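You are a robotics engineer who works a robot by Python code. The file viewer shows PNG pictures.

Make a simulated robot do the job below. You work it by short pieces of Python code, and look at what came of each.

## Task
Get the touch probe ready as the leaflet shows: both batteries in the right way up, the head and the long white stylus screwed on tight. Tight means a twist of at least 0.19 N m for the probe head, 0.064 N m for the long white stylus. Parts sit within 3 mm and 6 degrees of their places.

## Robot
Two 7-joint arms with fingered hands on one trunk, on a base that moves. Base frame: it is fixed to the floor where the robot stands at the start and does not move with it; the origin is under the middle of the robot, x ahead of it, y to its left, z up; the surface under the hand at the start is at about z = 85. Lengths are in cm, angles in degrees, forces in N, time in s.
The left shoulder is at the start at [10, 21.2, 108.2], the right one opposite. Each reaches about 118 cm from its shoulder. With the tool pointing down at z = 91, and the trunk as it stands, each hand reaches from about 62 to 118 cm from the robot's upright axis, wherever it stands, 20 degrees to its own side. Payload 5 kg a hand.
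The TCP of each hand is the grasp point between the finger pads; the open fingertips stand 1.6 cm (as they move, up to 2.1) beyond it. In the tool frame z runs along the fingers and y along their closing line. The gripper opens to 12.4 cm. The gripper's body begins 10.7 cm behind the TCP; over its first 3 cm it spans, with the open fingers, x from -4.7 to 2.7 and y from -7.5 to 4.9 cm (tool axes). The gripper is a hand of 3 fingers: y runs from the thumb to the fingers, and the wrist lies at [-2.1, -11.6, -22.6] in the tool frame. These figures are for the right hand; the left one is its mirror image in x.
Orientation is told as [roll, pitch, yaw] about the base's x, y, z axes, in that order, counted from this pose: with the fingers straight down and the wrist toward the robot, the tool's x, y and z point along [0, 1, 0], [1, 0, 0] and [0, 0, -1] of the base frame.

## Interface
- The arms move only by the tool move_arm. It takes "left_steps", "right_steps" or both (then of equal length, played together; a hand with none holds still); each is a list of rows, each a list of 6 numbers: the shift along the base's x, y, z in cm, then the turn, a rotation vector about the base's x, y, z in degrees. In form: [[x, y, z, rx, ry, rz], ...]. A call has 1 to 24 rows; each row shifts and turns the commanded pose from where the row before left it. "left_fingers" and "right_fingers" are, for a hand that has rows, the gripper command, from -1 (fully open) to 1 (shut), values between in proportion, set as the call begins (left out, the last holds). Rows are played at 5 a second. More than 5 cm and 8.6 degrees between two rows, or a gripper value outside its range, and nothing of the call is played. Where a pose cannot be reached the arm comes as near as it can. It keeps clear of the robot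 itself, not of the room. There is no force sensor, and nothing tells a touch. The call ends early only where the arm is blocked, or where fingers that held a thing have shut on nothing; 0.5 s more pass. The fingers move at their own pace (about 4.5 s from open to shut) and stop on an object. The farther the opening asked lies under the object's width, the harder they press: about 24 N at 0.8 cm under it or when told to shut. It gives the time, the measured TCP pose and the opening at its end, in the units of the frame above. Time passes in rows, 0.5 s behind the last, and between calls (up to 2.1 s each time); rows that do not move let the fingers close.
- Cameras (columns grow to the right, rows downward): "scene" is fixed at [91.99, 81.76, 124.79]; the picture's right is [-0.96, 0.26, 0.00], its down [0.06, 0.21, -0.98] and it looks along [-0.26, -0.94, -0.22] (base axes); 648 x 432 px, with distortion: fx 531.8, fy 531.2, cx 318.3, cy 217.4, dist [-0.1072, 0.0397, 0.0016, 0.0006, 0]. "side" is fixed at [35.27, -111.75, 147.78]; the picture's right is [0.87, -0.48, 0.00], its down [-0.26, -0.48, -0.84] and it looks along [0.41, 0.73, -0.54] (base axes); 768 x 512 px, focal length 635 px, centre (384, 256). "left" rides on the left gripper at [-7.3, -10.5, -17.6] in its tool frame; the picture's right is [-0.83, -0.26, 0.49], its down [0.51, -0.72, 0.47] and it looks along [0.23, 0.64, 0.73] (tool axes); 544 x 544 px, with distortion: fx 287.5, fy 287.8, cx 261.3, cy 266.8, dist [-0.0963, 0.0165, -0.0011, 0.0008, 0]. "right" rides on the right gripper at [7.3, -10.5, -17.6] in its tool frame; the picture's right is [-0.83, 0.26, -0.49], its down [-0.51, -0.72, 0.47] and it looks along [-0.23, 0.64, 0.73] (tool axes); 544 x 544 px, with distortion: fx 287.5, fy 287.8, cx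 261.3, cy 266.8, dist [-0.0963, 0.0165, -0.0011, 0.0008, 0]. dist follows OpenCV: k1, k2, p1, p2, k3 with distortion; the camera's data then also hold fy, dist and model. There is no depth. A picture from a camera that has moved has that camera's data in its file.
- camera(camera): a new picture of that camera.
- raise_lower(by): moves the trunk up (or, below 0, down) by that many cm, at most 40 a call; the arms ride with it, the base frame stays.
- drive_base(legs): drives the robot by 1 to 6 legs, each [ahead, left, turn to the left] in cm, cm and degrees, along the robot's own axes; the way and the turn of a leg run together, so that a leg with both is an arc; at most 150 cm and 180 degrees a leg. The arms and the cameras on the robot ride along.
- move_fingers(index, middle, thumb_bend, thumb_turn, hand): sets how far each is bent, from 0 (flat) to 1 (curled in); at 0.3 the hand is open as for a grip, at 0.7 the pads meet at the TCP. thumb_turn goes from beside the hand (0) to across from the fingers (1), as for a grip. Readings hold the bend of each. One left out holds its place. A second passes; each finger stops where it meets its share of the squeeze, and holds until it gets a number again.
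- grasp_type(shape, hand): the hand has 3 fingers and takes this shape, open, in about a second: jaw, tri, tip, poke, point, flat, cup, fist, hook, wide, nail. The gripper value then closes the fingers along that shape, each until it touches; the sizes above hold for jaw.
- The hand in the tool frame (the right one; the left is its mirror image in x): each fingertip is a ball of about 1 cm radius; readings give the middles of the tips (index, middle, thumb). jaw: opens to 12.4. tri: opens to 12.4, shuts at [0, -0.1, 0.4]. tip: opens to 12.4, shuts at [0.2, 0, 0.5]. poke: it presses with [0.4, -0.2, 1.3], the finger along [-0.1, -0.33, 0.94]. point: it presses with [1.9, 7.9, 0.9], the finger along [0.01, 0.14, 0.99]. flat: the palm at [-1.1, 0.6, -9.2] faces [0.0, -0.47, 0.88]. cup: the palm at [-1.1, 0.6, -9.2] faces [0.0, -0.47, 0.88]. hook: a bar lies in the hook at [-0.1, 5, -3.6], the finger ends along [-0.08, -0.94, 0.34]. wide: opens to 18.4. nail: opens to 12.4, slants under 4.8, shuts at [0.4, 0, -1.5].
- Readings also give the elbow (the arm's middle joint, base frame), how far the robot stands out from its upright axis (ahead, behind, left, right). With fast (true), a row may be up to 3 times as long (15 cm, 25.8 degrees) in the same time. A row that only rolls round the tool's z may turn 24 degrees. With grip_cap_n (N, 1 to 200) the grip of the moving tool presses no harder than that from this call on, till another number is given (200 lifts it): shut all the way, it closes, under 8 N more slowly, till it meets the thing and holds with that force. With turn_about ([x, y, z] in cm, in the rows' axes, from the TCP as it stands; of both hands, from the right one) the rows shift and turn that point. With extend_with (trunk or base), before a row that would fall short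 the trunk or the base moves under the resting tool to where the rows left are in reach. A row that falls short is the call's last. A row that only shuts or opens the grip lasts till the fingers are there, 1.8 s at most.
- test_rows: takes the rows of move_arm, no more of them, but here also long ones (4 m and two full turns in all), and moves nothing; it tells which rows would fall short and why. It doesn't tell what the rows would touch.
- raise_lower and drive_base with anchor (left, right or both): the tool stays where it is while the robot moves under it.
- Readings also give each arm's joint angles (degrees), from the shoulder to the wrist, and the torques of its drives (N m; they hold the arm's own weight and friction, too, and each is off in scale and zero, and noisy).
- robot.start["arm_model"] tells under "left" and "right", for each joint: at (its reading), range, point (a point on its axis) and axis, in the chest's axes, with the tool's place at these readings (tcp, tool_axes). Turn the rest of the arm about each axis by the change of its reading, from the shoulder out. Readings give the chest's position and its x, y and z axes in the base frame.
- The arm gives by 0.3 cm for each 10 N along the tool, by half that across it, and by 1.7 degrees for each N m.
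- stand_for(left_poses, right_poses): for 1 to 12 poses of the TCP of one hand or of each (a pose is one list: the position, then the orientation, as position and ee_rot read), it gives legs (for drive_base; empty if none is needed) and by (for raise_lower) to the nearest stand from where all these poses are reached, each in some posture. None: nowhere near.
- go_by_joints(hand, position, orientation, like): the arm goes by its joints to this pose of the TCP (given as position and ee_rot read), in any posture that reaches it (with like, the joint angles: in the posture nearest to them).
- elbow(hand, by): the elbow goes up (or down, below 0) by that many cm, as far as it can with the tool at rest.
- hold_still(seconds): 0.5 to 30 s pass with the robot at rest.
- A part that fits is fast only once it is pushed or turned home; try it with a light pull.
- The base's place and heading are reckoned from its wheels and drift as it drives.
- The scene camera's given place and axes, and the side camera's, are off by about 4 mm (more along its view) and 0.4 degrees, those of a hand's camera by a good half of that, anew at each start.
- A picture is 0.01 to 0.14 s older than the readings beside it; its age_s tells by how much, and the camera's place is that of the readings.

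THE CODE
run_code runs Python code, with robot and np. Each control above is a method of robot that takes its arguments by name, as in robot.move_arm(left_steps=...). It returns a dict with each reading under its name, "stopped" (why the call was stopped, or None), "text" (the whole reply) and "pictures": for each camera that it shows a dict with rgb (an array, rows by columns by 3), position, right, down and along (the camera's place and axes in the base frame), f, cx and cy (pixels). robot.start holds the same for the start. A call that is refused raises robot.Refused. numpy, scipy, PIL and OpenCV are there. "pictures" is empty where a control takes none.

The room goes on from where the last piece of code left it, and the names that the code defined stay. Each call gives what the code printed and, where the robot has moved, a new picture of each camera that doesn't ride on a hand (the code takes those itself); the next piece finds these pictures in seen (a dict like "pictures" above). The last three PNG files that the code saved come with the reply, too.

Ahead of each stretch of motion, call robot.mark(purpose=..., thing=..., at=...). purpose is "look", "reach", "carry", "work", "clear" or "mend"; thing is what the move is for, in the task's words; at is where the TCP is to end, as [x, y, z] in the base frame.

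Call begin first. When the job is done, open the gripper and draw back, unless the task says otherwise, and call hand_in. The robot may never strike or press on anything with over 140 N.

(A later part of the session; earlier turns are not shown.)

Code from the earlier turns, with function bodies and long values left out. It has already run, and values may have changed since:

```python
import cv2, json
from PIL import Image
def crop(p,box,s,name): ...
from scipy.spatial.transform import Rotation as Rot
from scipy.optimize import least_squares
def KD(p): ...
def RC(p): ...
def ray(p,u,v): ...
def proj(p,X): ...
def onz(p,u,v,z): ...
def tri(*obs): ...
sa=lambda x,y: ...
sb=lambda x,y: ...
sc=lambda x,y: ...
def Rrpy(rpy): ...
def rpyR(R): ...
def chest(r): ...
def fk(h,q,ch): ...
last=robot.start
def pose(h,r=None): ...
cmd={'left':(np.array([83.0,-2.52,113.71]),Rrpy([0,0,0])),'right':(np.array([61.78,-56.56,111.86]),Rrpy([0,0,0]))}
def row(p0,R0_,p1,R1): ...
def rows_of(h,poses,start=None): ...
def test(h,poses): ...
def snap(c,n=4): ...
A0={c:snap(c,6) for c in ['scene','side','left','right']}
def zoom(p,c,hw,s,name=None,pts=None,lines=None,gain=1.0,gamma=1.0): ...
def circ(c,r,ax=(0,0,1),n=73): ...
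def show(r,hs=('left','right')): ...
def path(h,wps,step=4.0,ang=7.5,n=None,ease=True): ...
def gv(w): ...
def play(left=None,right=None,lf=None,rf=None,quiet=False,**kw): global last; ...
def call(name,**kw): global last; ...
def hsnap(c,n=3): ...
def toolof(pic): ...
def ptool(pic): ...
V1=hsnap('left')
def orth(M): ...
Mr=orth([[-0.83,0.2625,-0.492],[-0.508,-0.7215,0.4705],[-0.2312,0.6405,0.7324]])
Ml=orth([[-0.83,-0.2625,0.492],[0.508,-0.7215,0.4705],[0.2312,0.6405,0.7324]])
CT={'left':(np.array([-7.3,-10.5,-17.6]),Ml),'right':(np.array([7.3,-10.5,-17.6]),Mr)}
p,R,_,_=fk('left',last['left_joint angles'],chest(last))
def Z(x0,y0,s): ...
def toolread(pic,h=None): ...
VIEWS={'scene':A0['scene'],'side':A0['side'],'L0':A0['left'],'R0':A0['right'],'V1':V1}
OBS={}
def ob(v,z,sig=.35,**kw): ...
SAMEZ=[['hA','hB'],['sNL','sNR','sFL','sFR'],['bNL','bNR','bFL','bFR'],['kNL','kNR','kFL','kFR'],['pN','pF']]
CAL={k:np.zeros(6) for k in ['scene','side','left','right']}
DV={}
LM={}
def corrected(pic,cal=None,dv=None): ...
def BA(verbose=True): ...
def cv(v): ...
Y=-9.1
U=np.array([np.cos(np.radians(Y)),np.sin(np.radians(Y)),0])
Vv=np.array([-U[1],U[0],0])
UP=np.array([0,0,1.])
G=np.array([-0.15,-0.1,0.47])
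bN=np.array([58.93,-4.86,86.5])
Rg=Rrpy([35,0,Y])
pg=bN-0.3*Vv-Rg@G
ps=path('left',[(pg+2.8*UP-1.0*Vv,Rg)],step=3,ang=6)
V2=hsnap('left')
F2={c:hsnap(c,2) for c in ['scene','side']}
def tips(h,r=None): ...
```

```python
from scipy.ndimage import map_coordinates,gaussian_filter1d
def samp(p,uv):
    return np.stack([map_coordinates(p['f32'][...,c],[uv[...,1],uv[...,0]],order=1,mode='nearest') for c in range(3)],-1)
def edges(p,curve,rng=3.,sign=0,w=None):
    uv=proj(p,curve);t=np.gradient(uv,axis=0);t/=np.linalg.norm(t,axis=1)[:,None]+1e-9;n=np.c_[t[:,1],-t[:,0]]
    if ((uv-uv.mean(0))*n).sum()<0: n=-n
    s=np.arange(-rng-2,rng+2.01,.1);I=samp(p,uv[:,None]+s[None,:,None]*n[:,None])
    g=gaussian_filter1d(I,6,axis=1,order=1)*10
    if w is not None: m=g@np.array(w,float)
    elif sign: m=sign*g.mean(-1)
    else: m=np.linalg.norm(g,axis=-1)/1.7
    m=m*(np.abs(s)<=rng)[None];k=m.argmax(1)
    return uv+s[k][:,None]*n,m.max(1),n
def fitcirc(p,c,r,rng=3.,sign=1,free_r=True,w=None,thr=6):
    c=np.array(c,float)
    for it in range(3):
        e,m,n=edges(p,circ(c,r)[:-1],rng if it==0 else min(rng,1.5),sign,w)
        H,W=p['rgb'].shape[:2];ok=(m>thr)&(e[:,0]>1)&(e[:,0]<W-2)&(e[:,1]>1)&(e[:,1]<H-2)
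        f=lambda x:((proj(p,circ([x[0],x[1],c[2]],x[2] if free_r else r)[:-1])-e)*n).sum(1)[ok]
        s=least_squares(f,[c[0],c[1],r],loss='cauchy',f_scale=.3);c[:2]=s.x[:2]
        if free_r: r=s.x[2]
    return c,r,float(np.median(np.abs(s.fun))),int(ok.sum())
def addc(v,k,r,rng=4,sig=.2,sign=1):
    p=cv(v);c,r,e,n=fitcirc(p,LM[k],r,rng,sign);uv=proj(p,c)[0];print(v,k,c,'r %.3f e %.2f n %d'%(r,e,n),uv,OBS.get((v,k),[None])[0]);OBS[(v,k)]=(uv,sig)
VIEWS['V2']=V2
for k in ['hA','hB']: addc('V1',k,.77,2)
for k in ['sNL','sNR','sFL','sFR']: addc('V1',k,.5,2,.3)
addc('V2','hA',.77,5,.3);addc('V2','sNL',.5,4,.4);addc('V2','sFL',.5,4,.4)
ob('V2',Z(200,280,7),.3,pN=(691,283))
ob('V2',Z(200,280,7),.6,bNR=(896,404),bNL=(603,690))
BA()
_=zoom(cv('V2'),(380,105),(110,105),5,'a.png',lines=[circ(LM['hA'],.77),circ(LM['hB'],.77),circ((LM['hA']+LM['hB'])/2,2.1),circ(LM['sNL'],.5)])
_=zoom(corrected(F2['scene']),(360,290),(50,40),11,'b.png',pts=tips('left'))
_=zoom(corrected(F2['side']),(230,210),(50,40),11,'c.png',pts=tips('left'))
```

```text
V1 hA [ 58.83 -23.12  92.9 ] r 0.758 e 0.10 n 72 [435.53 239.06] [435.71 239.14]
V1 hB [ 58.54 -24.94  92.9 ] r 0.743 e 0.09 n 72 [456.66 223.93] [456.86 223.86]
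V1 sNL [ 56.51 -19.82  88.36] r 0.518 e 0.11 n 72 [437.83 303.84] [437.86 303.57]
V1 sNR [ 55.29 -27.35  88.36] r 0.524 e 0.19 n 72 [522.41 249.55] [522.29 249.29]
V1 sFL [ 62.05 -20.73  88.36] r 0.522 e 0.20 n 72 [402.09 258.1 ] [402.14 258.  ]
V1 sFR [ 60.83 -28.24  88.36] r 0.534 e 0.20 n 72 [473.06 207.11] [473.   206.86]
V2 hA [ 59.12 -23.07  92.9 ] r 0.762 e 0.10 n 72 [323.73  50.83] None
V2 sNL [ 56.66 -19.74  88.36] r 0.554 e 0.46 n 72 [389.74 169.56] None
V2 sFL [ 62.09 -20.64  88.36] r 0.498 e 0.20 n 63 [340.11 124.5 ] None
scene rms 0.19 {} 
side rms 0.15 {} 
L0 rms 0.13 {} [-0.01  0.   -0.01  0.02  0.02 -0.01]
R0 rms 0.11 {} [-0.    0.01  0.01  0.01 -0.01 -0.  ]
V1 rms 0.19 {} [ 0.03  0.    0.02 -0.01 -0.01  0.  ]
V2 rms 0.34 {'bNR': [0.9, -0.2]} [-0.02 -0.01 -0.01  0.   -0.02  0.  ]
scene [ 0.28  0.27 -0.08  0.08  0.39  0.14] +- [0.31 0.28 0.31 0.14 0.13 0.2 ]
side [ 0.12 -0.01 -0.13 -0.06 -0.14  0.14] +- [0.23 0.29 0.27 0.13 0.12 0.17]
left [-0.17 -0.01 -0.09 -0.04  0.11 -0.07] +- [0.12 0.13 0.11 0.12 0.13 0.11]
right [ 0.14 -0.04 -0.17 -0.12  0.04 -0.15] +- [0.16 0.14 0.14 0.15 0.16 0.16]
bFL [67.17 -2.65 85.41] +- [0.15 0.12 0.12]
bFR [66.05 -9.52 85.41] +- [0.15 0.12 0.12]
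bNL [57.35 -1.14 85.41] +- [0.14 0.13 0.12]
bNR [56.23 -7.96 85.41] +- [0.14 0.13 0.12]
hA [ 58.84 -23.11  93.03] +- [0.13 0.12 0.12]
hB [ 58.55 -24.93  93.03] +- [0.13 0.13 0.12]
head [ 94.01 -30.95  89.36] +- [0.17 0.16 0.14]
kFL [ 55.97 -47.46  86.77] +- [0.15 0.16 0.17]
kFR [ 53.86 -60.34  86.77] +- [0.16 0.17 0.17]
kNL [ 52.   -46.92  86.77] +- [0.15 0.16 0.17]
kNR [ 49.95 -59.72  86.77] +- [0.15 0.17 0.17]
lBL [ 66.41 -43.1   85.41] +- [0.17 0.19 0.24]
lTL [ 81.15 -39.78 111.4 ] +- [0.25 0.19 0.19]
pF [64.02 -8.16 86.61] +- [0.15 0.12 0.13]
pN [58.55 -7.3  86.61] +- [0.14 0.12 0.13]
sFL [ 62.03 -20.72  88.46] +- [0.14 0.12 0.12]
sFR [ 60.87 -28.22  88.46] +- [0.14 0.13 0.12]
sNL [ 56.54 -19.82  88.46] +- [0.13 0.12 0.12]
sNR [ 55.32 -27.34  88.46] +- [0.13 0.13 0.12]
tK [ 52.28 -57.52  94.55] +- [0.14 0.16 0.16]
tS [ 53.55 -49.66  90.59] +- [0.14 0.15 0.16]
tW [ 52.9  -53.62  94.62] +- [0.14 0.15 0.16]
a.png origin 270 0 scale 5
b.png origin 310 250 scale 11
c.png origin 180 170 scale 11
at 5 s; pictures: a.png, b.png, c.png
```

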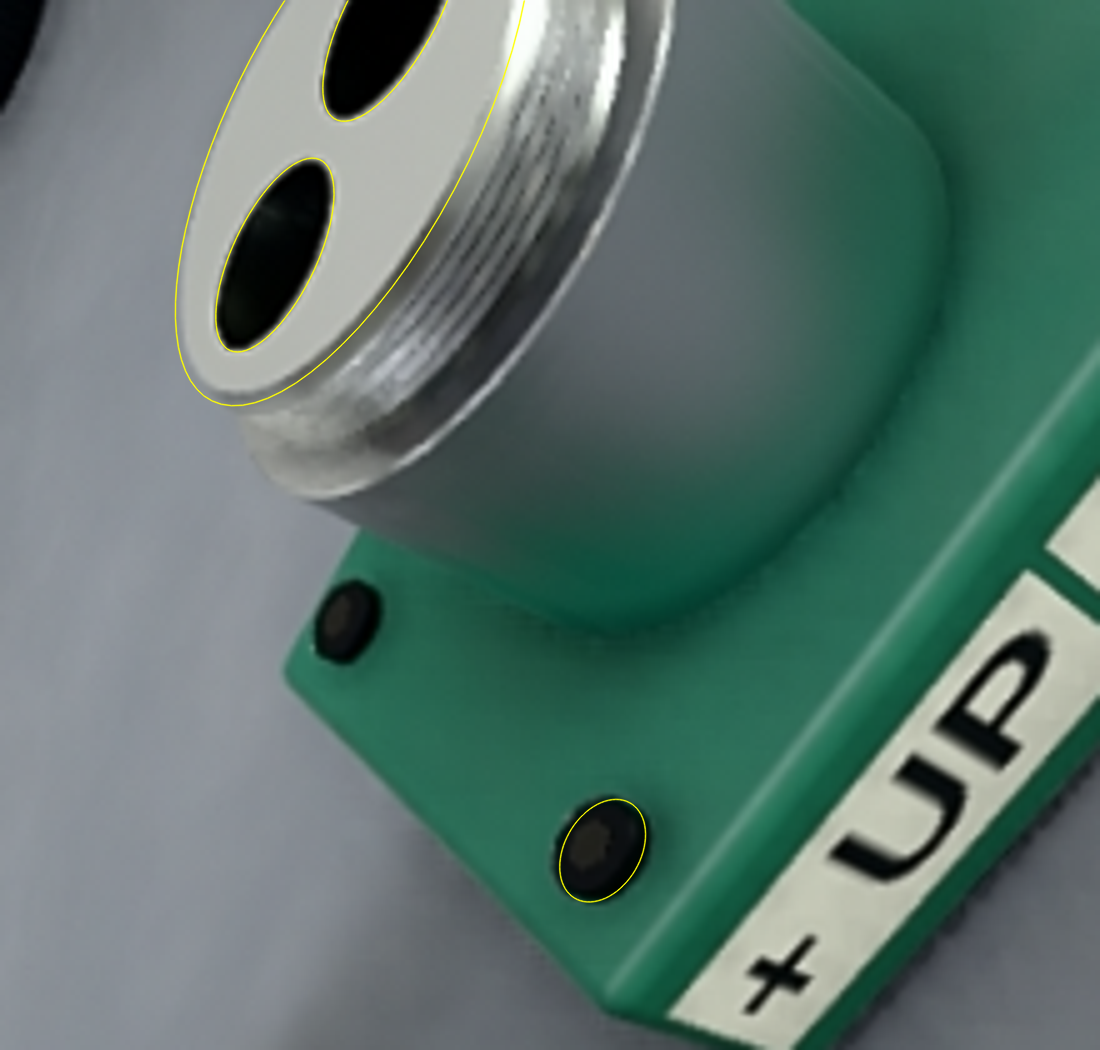

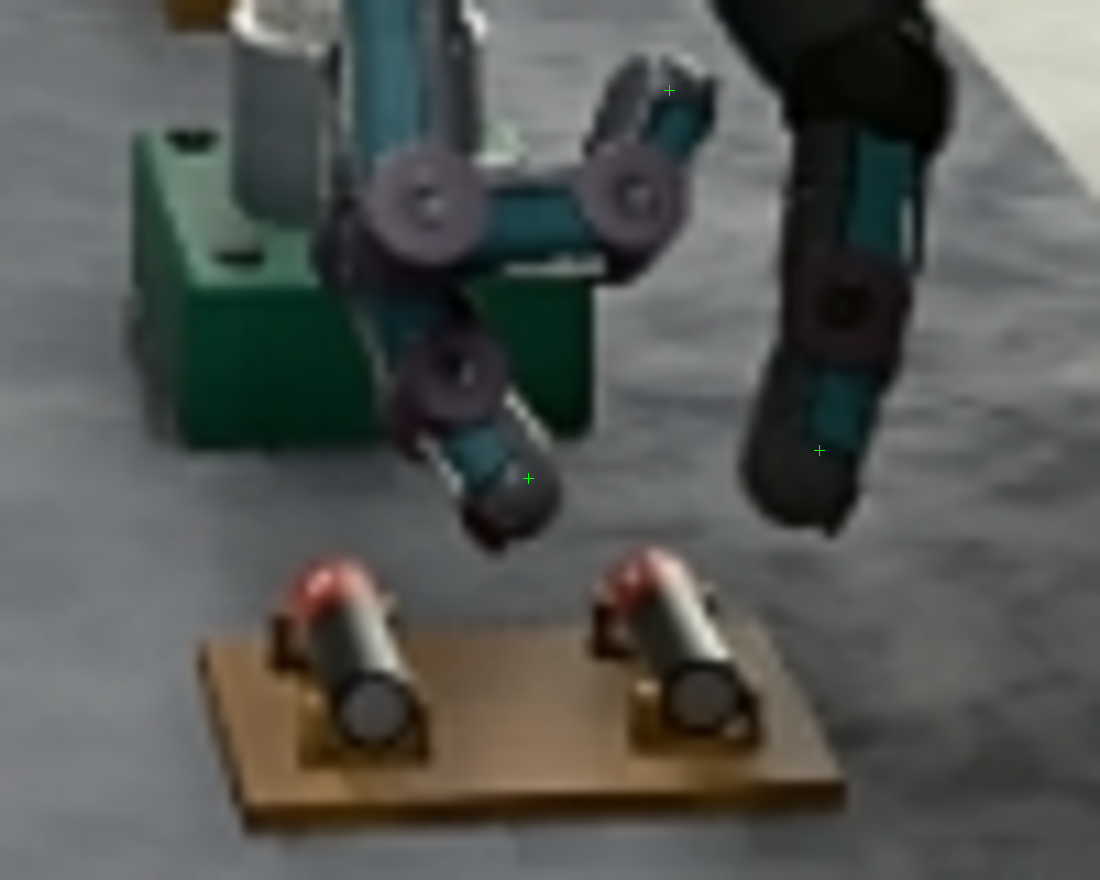

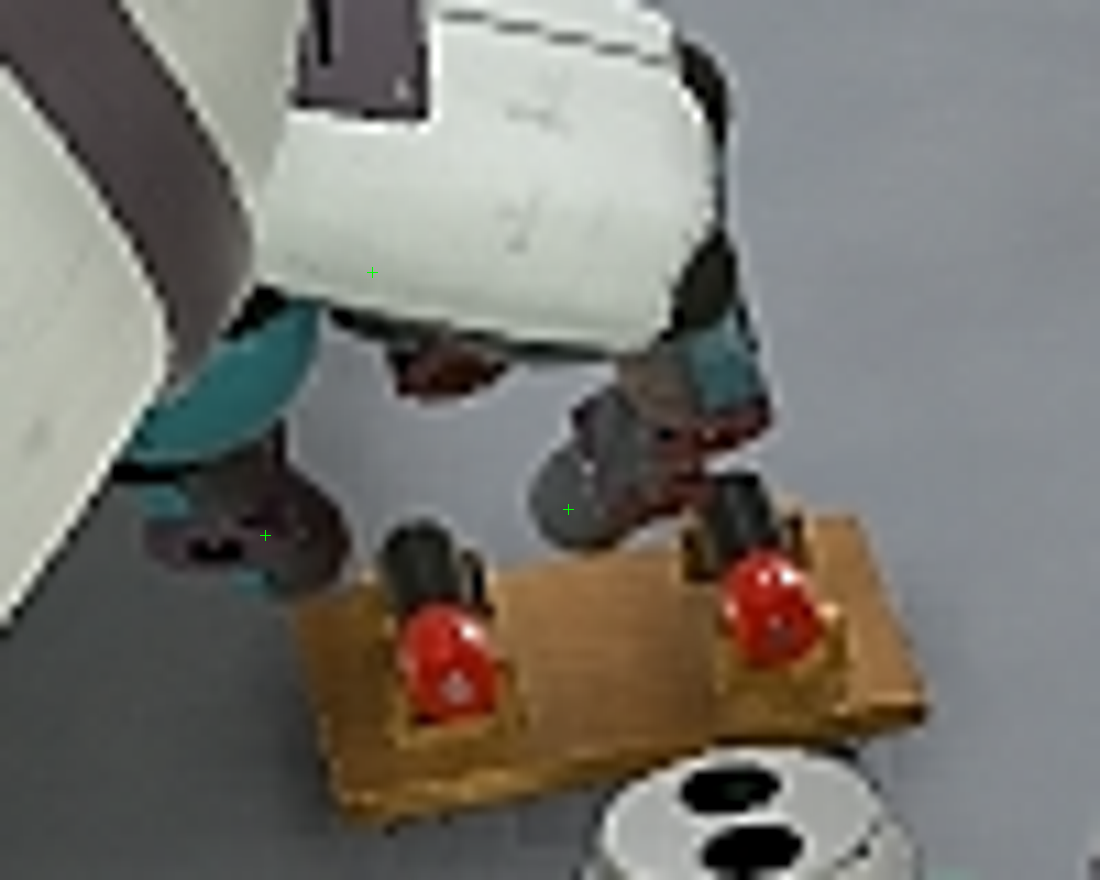

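```python
PRI={}
src=None
def BA(verbose=True,only=None):
    names=sorted({k for v,k in OBS});hv=[v for v in VIEWS if VIEWS[v]['name'] in('left','right')]
    for k in names:
        if k not in LM: LM[k]=PRI[k][0].copy() if k in PRI else tri(*[(corrected(VIEWS[v]),*OBS[(v,kk)][0]) for v,kk in OBS if kk==k])[0]
    ck=list(CAL)
    x0=np.concatenate([CAL[k] for k in ck]+[DV.get(v,np.zeros(6)) for v in hv]+[LM[k] for k in names])
    byv={v:[k for vv,k in OBS if vv==v] for v in VIEWS}
    def un(x):
        cal={k:x[6*i:6*i+6] for i,k in enumerate(ck)};o=24
        dv={v:x[o+6*i:o+6*i+6] for i,v in enumerate(hv)};o+=6*len(hv)
        return cal,dv,{k:x[o+3*i:o+3*i+3] for i,k in enumerate(names)}
    def res(x,rep=False):
        cal,dv,lm=un(x);out=[]
        for v,ks in byv.items():
            if not ks: continue
            q=corrected(VIEWS[v],cal,dv.get(v));e=proj(q,np.array([lm[k] for k in ks]))-np.array([OBS[(v,k)][0] for k in ks])
            if rep: print(v,'rms %.2f'%np.sqrt((e**2).mean()),{k:np.round(ee,1).tolist() for k,ee in zip(ks,e) if np.abs(ee).max()>.7},dv.get(v,''))
            out.append((e/np.array([OBS[(v,k)][1] for k in ks])[:,None]).ravel())
        for k in ck: out.append(cal[k]/(np.r_[[.4]*3,[.35]*3] if k in('scene','side') else np.r_[[.18]*3,[.2]*3]))
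        for v in hv: out.append(dv[v]/np.r_[[.04]*3,[.06]*3])
        for k,(X,sg) in PRI.items(): out.append((lm[k]-X)/sg)
        for g in SAMEZ:
            z=np.array([lm[k][2] for k in g if k in lm]);out.append((z-z.mean())/.01)
        return np.concatenate(out)
    s=least_squares(res,x0,loss='soft_l1',f_scale=2.)
    cal,dv,lm=un(s.x);CAL.update(cal);DV.update(dv);LM.update(lm)
    sd=un(np.sqrt(np.diag(np.linalg.inv(s.jac.T@s.jac))))
    if verbose:
        res(s.x,True)
        for k in ck: print(k,CAL[k],'+-',sd[0][k])
        for k in (only or names): print(k,LM[k],'+-',sd[2][k],(LM[k]-PRI[k][0]) if k in PRI else '')
T=tips('left')
PRI['i2']=(T[0],.08);PRI['th2']=(T[2],.12)
ob('side',Z(180,170,11),.4,i2=(581,497))
ob('scene',Z(310,250,11),.5,i2=(508,487),th2=(802,468))
ob('V2',Z(200,280,7),.5,i2=(392,158))
BA(only=['hA','hB','pN','pF','bNL','bNR','bFL','bFR','i2','th2','head','tW'])
def cyl(p,c,a,r,s0,s1):
    a=np.array(a,float);a/=np.linalg.norm(a);d=p['position']-c;d=d-a*(d@a);D=np.linalg.norm(d);d/=D;e=np.cross(a,d)
    ca=r/D;sa_=np.sqrt(1-ca*ca);s=np.linspace(s0,s1,25)
    return [c+r*(ca*d+sg*sa_*e)+np.outer(s,a) for sg in(1,-1)]
def batlines(p,c,a,r=.715,hl=2.5):
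    return cyl(p,c,a,r,-hl,hl-.1)+[circ(c-hl*a,r,a),circ(c+(hl-.1)*a,r,a),circ(c+hl*a,.25,a),circ(c+.85*a,r,a)]
bN=LM['pN']+2.5*Vv;bF=LM['pF']+2.5*Vv;print(bN,bF)
ims=[]
for v,hw,s in [('V2',35,8),('V1',35,8),('scene',20,14),('side',20,14)]:
    p=cv(v);ims.append(zoom(p,proj(p,bN)[0],hw,s,lines=batlines(p,bN,-Vv)+batlines(p,bF,-Vv)))
Image.fromarray(np.vstack([np.hstack(ims[:2]),np.hstack(ims[2:])])).save('a.png')
```

```text
scene rms 0.22 {} 
side rms 0.17 {} 
L0 rms 0.14 {} [-0.02  0.01 -0.02  0.03  0.02 -0.01]
R0 rms 0.13 {} [-0.01  0.01  0.01  0.01 -0.01 -0.  ]
V1 rms 0.18 {} [ 0.03 -0.01  0.01 -0.02 -0.01 -0.01]
V2 rms 0.32 {'bNR': [0.9, -0.2]} [-0.02 -0.02  0.   -0.   -0.02  0.  ]
scene [0.04 0.24 0.06 0.11 0.41 0.24] +- [0.27 0.27 0.29 0.14 0.12 0.19]
side [ 0.05  0.05 -0.08 -0.01 -0.08  0.15] +- [0.23 0.27 0.26 0.13 0.11 0.16]
left [-0.24 -0.19 -0.19  0.01  0.08 -0.06] +- [0.1  0.09 0.09 0.11 0.12 0.11]
right [ 0.12 -0.16 -0.19 -0.05  0.06 -0.15] +- [0.14 0.13 0.14 0.15 0.15 0.16]
hA [ 58.63 -23.18  93.09] +- [0.08 0.09 0.08] 
hB [ 58.34 -25.    93.08] +- [0.08 0.09 0.08] 
pN [58.33 -7.38 86.66] +- [0.09 0.09 0.09] 
pF [63.8  -8.23 86.66] +- [0.09 0.09 0.09] 
bNL [57.12 -1.23 85.47] +- [0.09 0.1  0.08] 
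bNR [56.   -8.05 85.47] +- [0.09 0.09 0.08] 
bFL [66.93 -2.73 85.47] +- [0.09 0.09 0.08] 
bFR [65.81 -9.6  85.47] +- [0.09 0.09 0.08] 
i2 [61.14 -6.52 89.09] +- [0.07 0.07 0.06] [0.05 0.03 0.02]
th2 [56.24 -5.62 89.31] +- [0.09 0.11 0.1 ] [ 0.06  0.02 -0.11]
head [ 93.81 -31.02  89.39] +- [0.12 0.12 0.12] 
tW [ 52.73 -53.65  94.68] +- [0.11 0.13 0.13] 
[58.73 -4.91 86.66] [64.19 -5.76 86.66]
at 5 s; pictures: a.png
```

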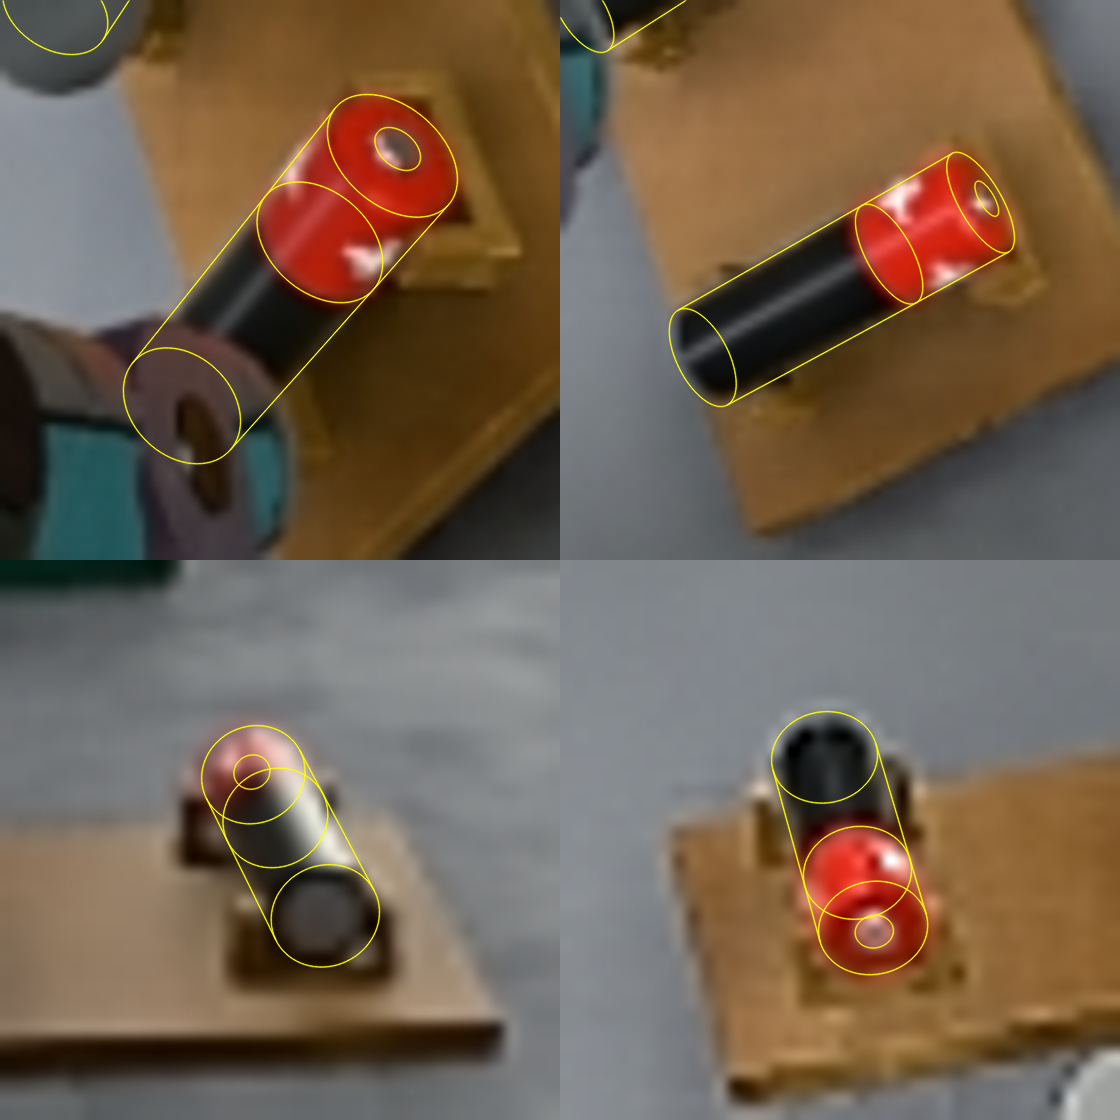

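```python
G=np.array([-0.13,-0.1,0.5])
pg=bN-0.35*Vv-Rg@G+np.array([.04,0,.07])
ps=path('left',[(pg+1.0*UP-0.1*Vv,Rg),(pg,Rg)],n=4)
r=play(left=ps);print(tips('left'))
r=play(left=[cmd['left']],lf=1,grip_cap_n=12);print(tips('left'))
V3=hsnap('left',2);F3={c:hsnap(c,1) for c in ['scene','side']}
def multi(pics,c,name,linef=None,hw=4.0,size=560,pts=None,gamma=.8):
    ims=[]
    for p in pics:
        uv=proj(p,c)[0];d=(np.array(c)-p['position'])@RC(p)[2];h=max(6,int(round(hw*p['f']/d)));s=max(1,int(round(size/2/h)))
        a=zoom(p,uv,h,s,lines=linef(p) if linef else None,pts=pts,gamma=gamma)
        b=np.zeros((size,size,3),np.uint8);m=min(size,a.shape[0]);o=(a.shape[0]-m)//2;b[:m,:m]=a[o:o+m,o:o+m];ims.append(b)
    if len(ims)==4: im=np.vstack([np.hstack(ims[:2]),np.hstack(ims[2:])])
    else: im=np.hstack(ims)
    Image.fromarray(im).save(name)
multi([corrected(x) for x in (V3,F3['scene'],F3['side'])],bN,'a.png',lambda p:batlines(p,bN,-Vv,.70),pts=tips('left'))
```

```text
t 6.0 stopped None chest [8.36, -0.04, 109.36]
left [58.72, -5.37, 87.35] [35.0, 0.1, -8.9] cmd [58.78 -5.45 87.21] [35.   0.  -9.1] w 2.78 [0.6, 0.93, 0.61, 1.0] [[-0.12, 2.36, 0.5], [1.37, -0.38, -5.74], [0.04, -2.62, 0.36]]
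   q [146.7, 8.8, -108.4, 122.6, 67.6, -104.6, 90.1] tau [35.82, 2.74, 12.71, -4.92, -0.83, -0.13, 0.12] elbow [55.17, 25.2, 123.41]
[[61.08 -5.55 86.87]
 [58.02 -7.46 92.84]
 [56.17 -4.73 87.08]]
t 7.9 stopped None chest [8.33, -0.04, 109.36]
left [58.75, -5.49, 87.33] [35.0, -0.2, -9.1] cmd [58.78 -5.45 87.21] [35.   0.  -9.1] w 1.03 [0.68, 0.96, 0.65, 1.0] [[-0.29, 1.08, 0.51], [1.31, -0.41, -6.21], [0.01, -1.69, 0.29]]
   q [146.8, 8.8, -108.4, 122.6, 67.4, -104.6, 90.2] tau [34.18, 2.46, 11.62, -4.27, 0.03, -0.14, 0.07] elbow [55.17, 25.2, 123.41]
[[59.83 -5.61 86.75]
 [57.93 -7.88 93.17]
 [57.11 -5.05 87.09]]
at 8 s; pictures: scene, side, a.png
```

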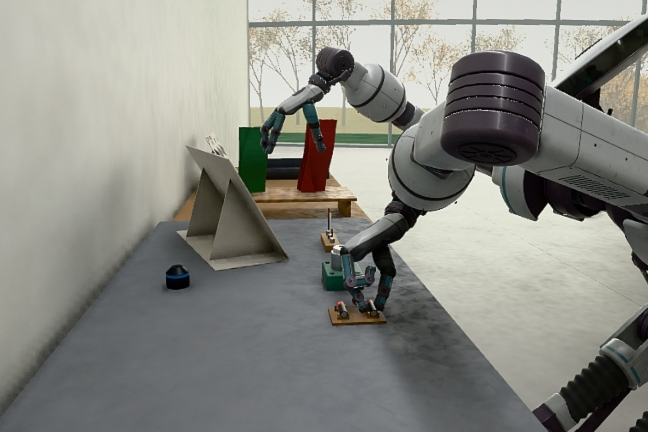

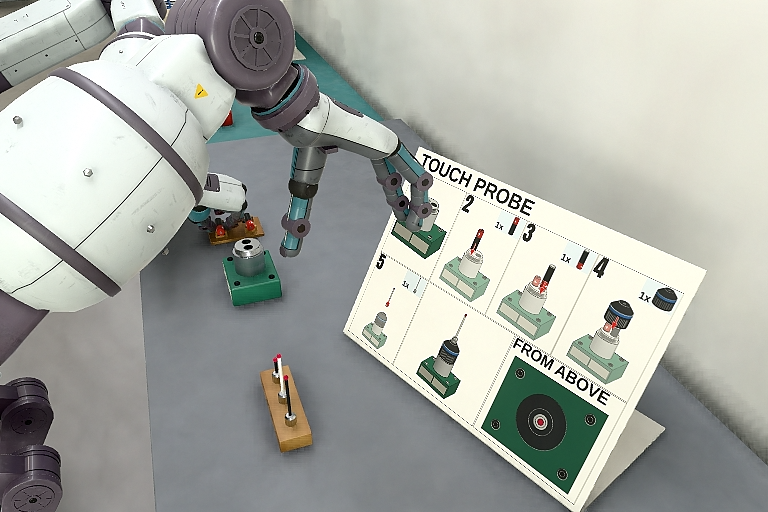

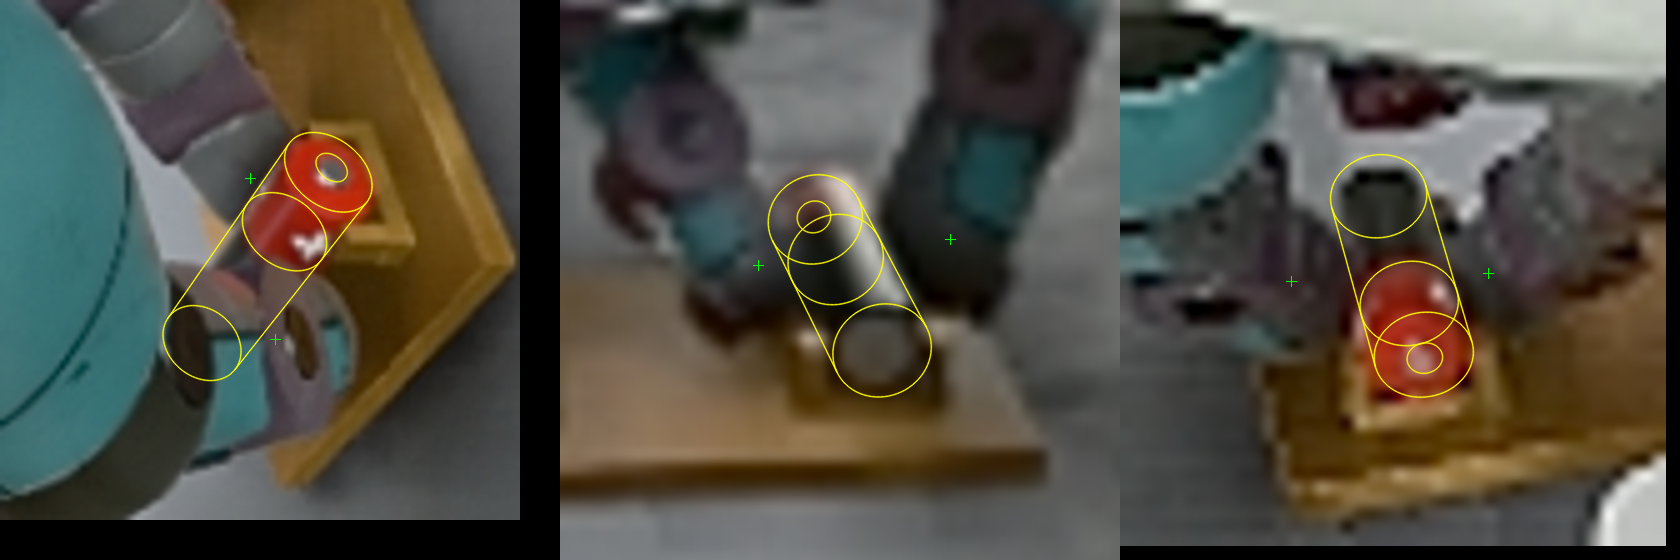

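```python
p,R=pose('left');bt=R.T@(bN-p);at=R.T@(-Vv);print(bt,at)
Ri=Rrpy([-55,0,Y]);ph=LM['hA']+3.3*UP-Ri@bt
robot.mark(purpose='carry',thing='first battery',at=list(map(float,ph-2.3*UP)))
p0=cmd['left'][0]
ps=path('left',[(p0+1.8*UP,Rg)],n=2)
old=cmd['left'];cmd['left']=ps[-1]
ps+=path('left',[(p0+7*UP-2*Vv,Rrpy([15,0,Y])),(ph+2.0*UP+6*Vv,Rrpy([-30,0,Y])),(ph,Ri)],step=2.5,ang=7);cmd['left']=old
print(len(ps));t=test('left',ps)
if 'every row is in reach' in t:
    r=play(left=ps)
    V4=hsnap('left',3);F4={c:hsnap(c,3) for c in ['scene','side']}
    p,R=pose('left');c=p+R@bt;a=R@at;print(c,a)
    multi([corrected(x) for x in (V4,F4['scene'],F4['side'])],c-1.2*UP,'a.png',lambda p:batlines(p,c,a,.70)+[circ(LM['hA'],.76),circ(LM['hB'],.76)],pts=tips('left'),hw=4.5)
    _=zoom(corrected(V4),(272,272),272,2,'b.png',pts=np.array([LM[k] for k in LM if k[0] in 'hstk']))
```

```text
[ 0.08 -0.12  0.88] [-0.82  0.   -0.57]
18
left every row is in reach
left fingertips at the last pose, as now bent (base frame): [[59.8, -23.2, 96.8], [59.4, -16.6, 99.4], [57.1, -22.5, 96.7]]
t 12.0 stopped None chest [8.39, 0.01, 109.4]
left [58.74, -22.37, 96.98] [-54.9, 0.1, -9.2] cmd [ 58.85 -22.54  96.96] [-55.    0.   -9.1] w 0.92 [0.67, 1.0, 0.65, 1.0] [[-0.29, 1.08, 0.51], [1.32, -0.24, -7.01], [-0.09, -1.8, 0.36]]
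   q [117.3, 30.9, -80.8, 129.0, 40.5, -53.1, 120.7] tau [37.75, 0.28, 16.44, -0.18, -1.26, 1.19, 0.0] elbow [52.52, 42.56, 102.33]
[ 58.52 -23.01  96.41] [ 0. -0.  1.]
b.png origin 0 0 scale 2
at 12 s; pictures: scene, side, a.png, b.png
```

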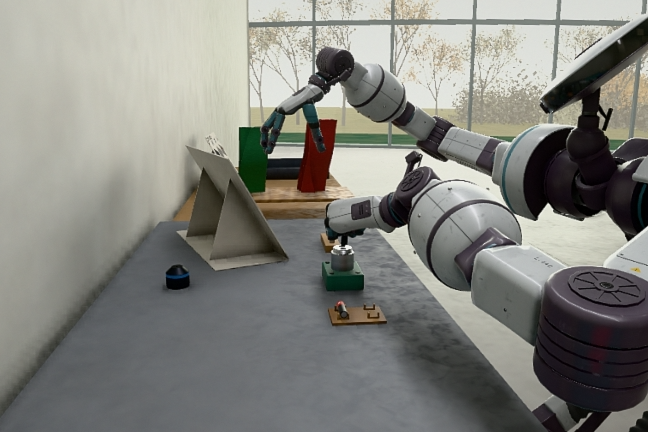

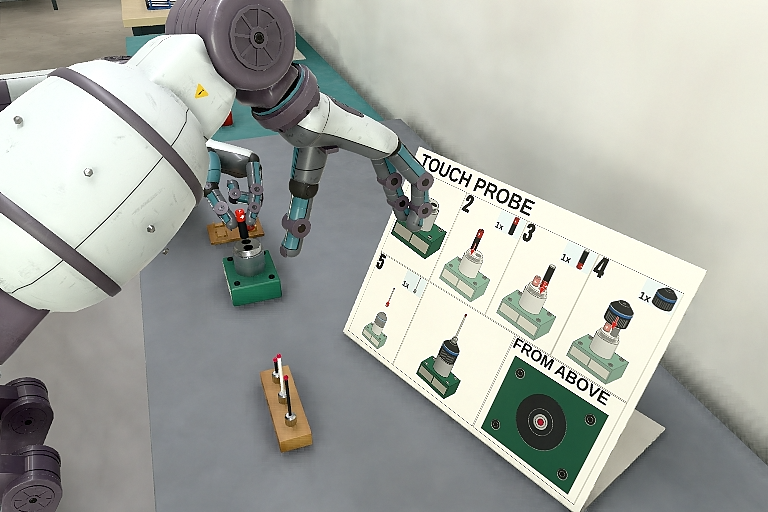

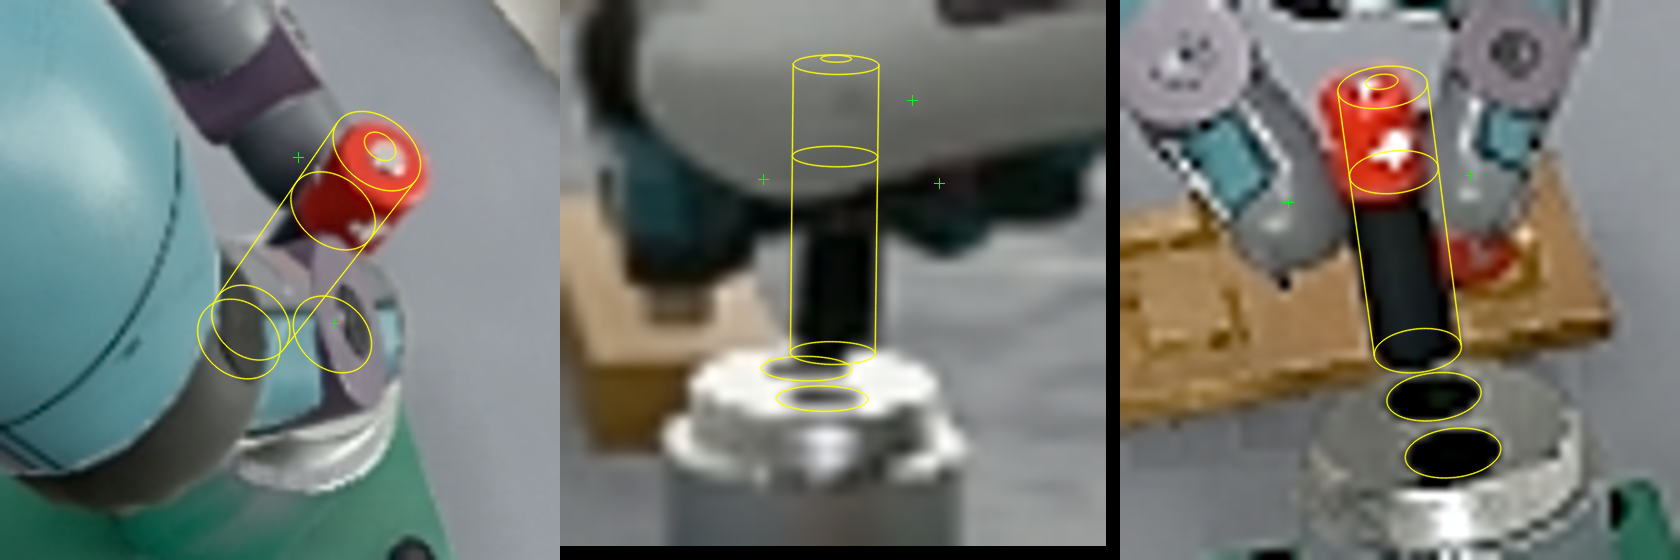

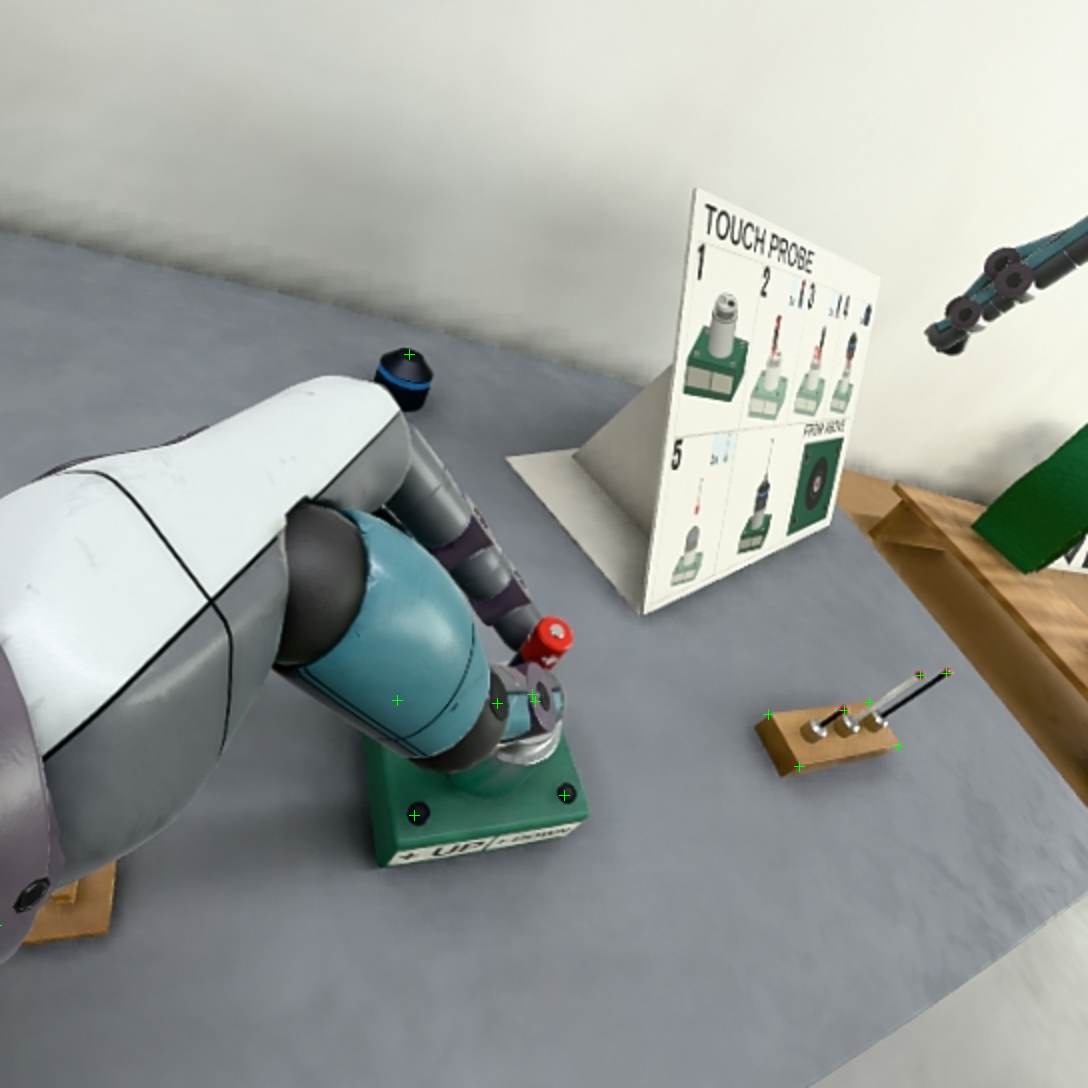

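```python
VIEWS['V4']=V4
_=zoom(cv('V4'),(245,370),(70,70),8,'a.png',pts=np.array([LM[k] for k in ['sNL','sNR']]),gamma=.8)
_=zoom(cv('V4'),(428,358),(56,36),10,'b.png',gamma=.9)
a1=zoom(cv('V4'),(202,188),20,14,gamma=.5);a2=zoom(corrected(F4['side']),(245,230),28,10,gamma=.8)
Image.fromarray(np.hstack([a1,a2])).save('c.png')
```

```text
a.png origin 175 300 scale 8
b.png origin 372 322 scale 10
at 12 s; pictures: a.png, b.png, c.png
```

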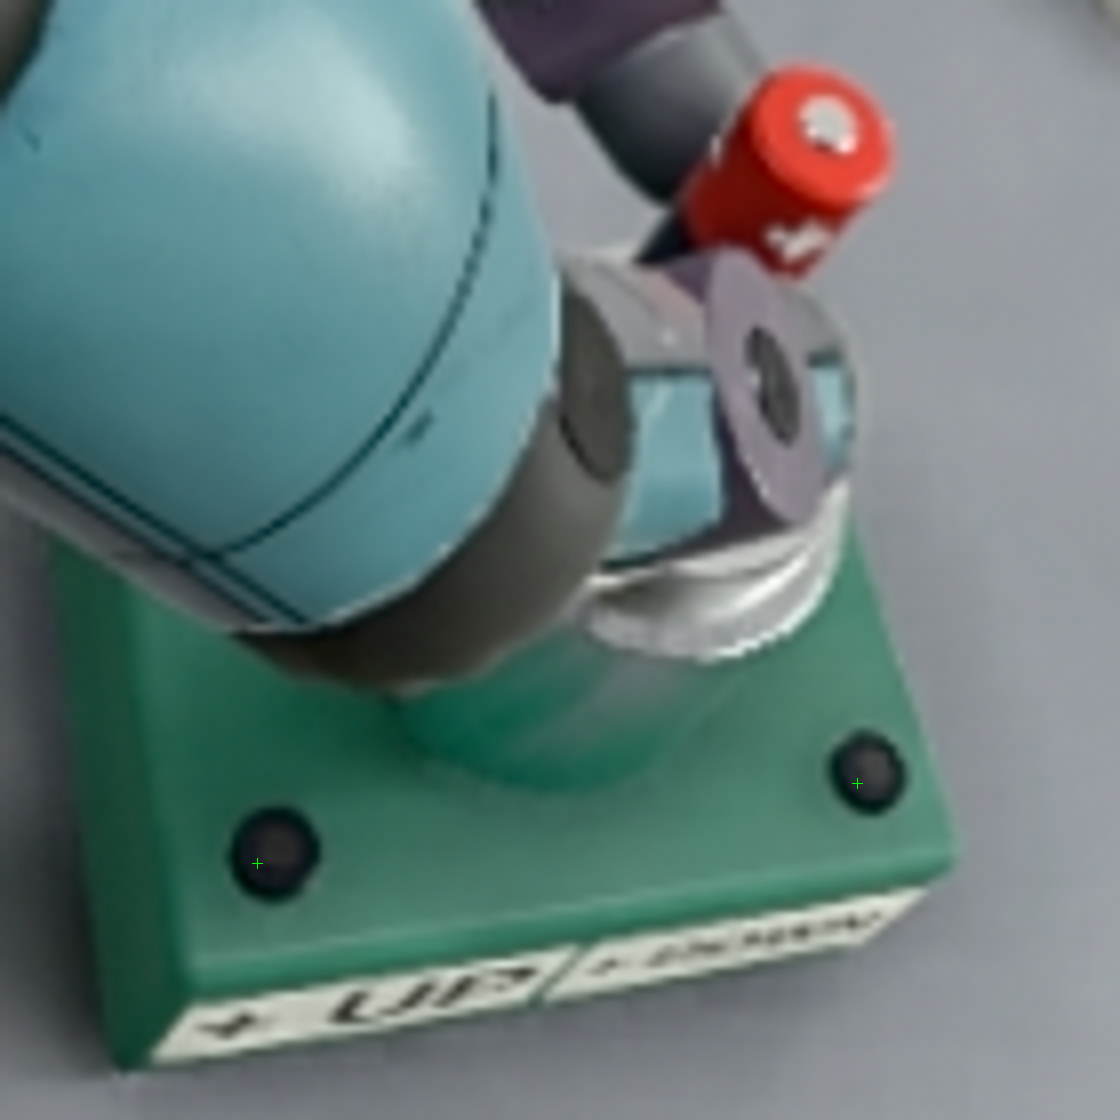

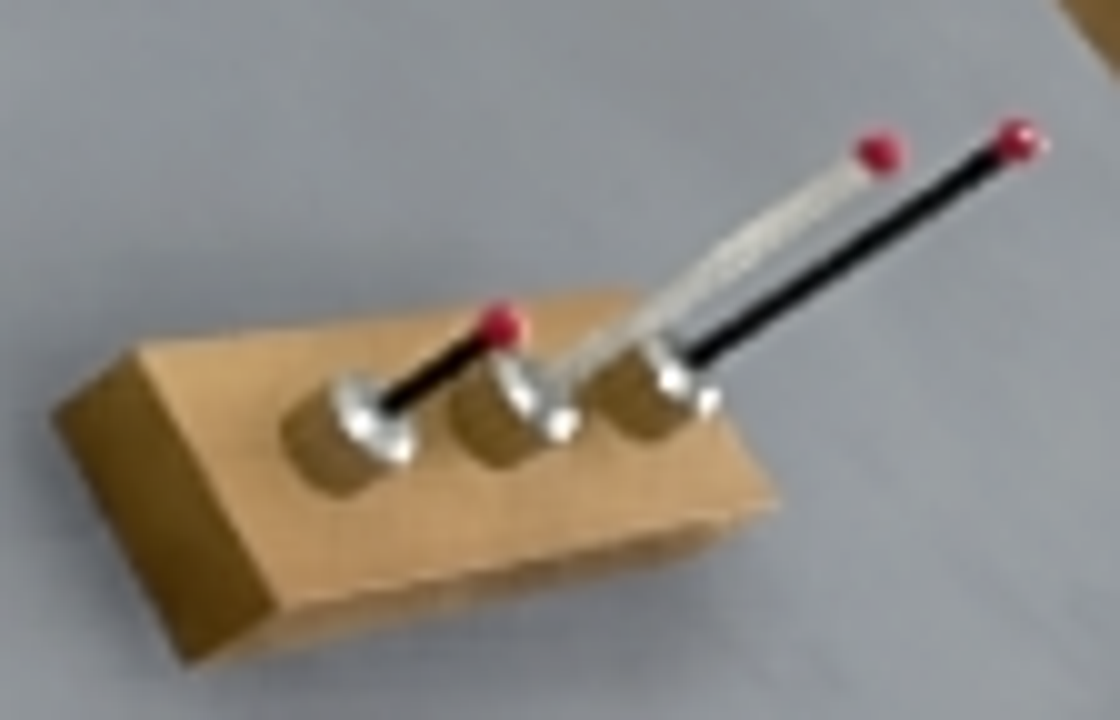

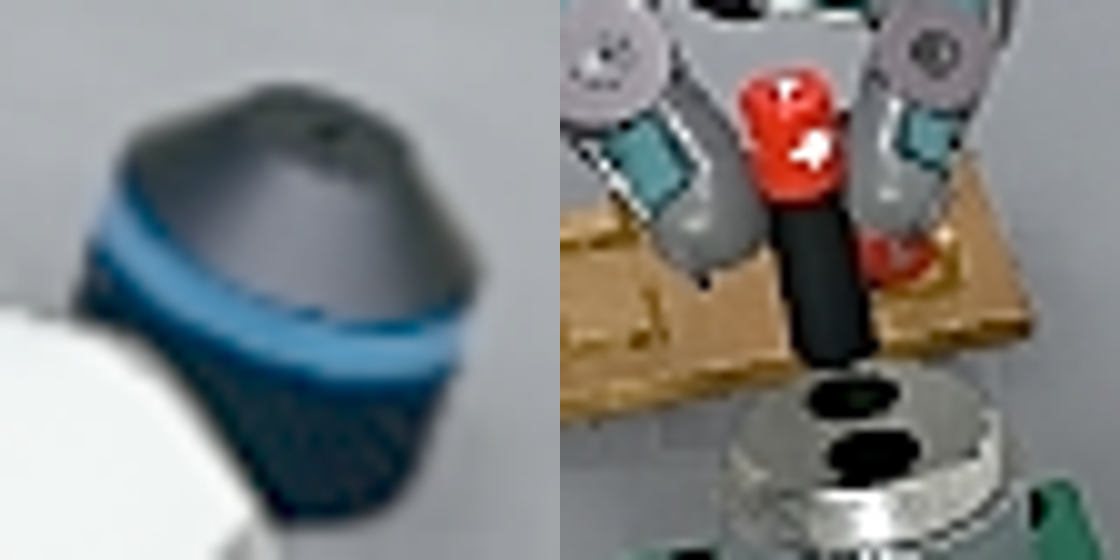

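```python
addc('V4','sNL',.52,3.5,.3);addc('V4','sNR',.52,3.5,.3)
ob('V4',Z(372,322,10),.25,tS=(502,326),tW=(880,153),tK=(1019,141))
ob('V4',Z(372,322,10),.5,kFL=(133,346),kNL=(280,611),kNR=(782,500))
ob('V4',Z(182,168,14),.25,head=(329,134))
ob('V4',Z(0,0,2),.7,lTL=(697,188),lBL=(644,614))
BA(only=['hA','hB','pN','pF','i2','th2','head','tW'])
def curves(p,c,a,r=.70):
    s1,s2=cyl(p,c,a,r,-2.4,2.3)
    d=p['position']-c;d=d-a*(d@a);d/=np.linalg.norm(d);e=np.cross(a,d)
    t=np.radians(np.linspace(-80,80,17))
    arc=lambda s,sg,rr=r:c+s*a+rr*(sg*np.outer(np.cos(t),d)+np.outer(np.sin(t),e))
    return dict(s1=s1,s2=s2,mn=arc(-2.47,1),mf=arc(-2.47,-1),pn=arc(2.37,1),pf=arc(2.37,-1),band=arc(.80,1))
def dbg(p,cs,uvc,hw,s,rng=2.):
    a=zoom(p,uvc,hw,s,lines=list(cs.values()),gamma=.8);x0,y0=int(round(uvc[0]-hw)),int(round(uvc[1]-hw))
    for k,cu in cs.items():
        e,m,n=edges(p,cu,rng)
        for i,(q,mm) in enumerate(zip(e,m)):
            q=(q+.5-[x0,y0])*s-.5;cv2.circle(a,(int(q[0]),int(q[1])),2,(0,255,0) if mm>8 else (0,0,255),-1)
            if i%4==0: cv2.putText(a,(k if i==0 else '')+str(i),(int(q[0])+4,int(q[1])),0,.4,(0,255,255),1)
    return a
pv,psn,psd=cv('V4'),corrected(F4['scene']),corrected(F4['side'])
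top,e=tri((pv,*Z(175,300,8)(829,123)),(psd,*Z(217,202,10)(786-560,86)));print(top,e)
a=np.array([-.04,-.03,1]);a/=np.linalg.norm(a);c=top-2.5*a
Image.fromarray(dbg(pv,curves(pv,c,a),(270,325),24,20)).save('a.png')
Image.fromarray(dbg(psd,curves(psd,c,a),(243,226),22,22)).save('b.png')
Image.fromarray(dbg(psn,curves(psn,c,a),(344,240),16,28)).save('c.png')
```

```text
V4 sNL [ 56.36 -20.11  88.52] r 0.519 e 0.20 n 72 [208.88 406.33] None
V4 sNR [ 55.18 -27.62  88.52] r 0.537 e 0.20 n 72 [282.97 396.1 ] None
scene rms 0.21 {} 
side rms 0.17 {} 
L0 rms 0.18 {} [-0.    0.   -0.02  0.02  0.01 -0.  ]
R0 rms 0.18 {} [-0.01  0.    0.01  0.01 -0.   -0.  ]
V1 rms 0.19 {} [ 0.04 -0.04 -0.   -0.02  0.01  0.01]
V2 rms 0.32 {'sFL': [-0.7, -0.3], 'bNR': [0.9, -0.2]} [-0.01 -0.01  0.01 -0.01 -0.01  0.01]
V4 rms 0.23 {} [-0.04  0.03 -0.    0.02 -0.02 -0.  ]
scene [0.02 0.25 0.09 0.09 0.43 0.28] +- [0.25 0.26 0.26 0.11 0.11 0.19]
side [ 0.08 -0.03 -0.05 -0.01 -0.05  0.15] +- [0.19 0.24 0.24 0.12 0.09 0.13]
left [-0.3  -0.23 -0.31  0.06  0.11 -0.07] +- [0.08 0.08 0.05 0.09 0.11 0.07]
right [ 0.09 -0.15 -0.28 -0.01  0.03 -0.1 ] +- [0.12 0.12 0.12 0.13 0.14 0.13]
hA [ 58.61 -23.27  93.15] +- [0.08 0.06 0.05] 
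hB [ 58.31 -25.09  93.15] +- [0.08 0.06 0.05] 
pN [58.3  -7.43 86.71] +- [0.09 0.08 0.07] 
pF [63.77 -8.28 86.71] +- [0.09 0.08 0.07] 
i2 [61.14 -6.54 89.12] +- [0.07 0.06 0.06] [0.05 0.01 0.06]
th2 [56.23 -5.63 89.36] +- [0.09 0.11 0.09] [ 0.05  0.   -0.06]
head [ 93.82 -31.08  89.41] +- [0.12 0.07 0.09] 
tW [ 52.73 -53.72  94.71] +- [0.09 0.11 0.08] 
[ 58.28 -23.02  98.91] [0.02, 0.02]
at 12 s; pictures: a.png, b.png, c.png
```

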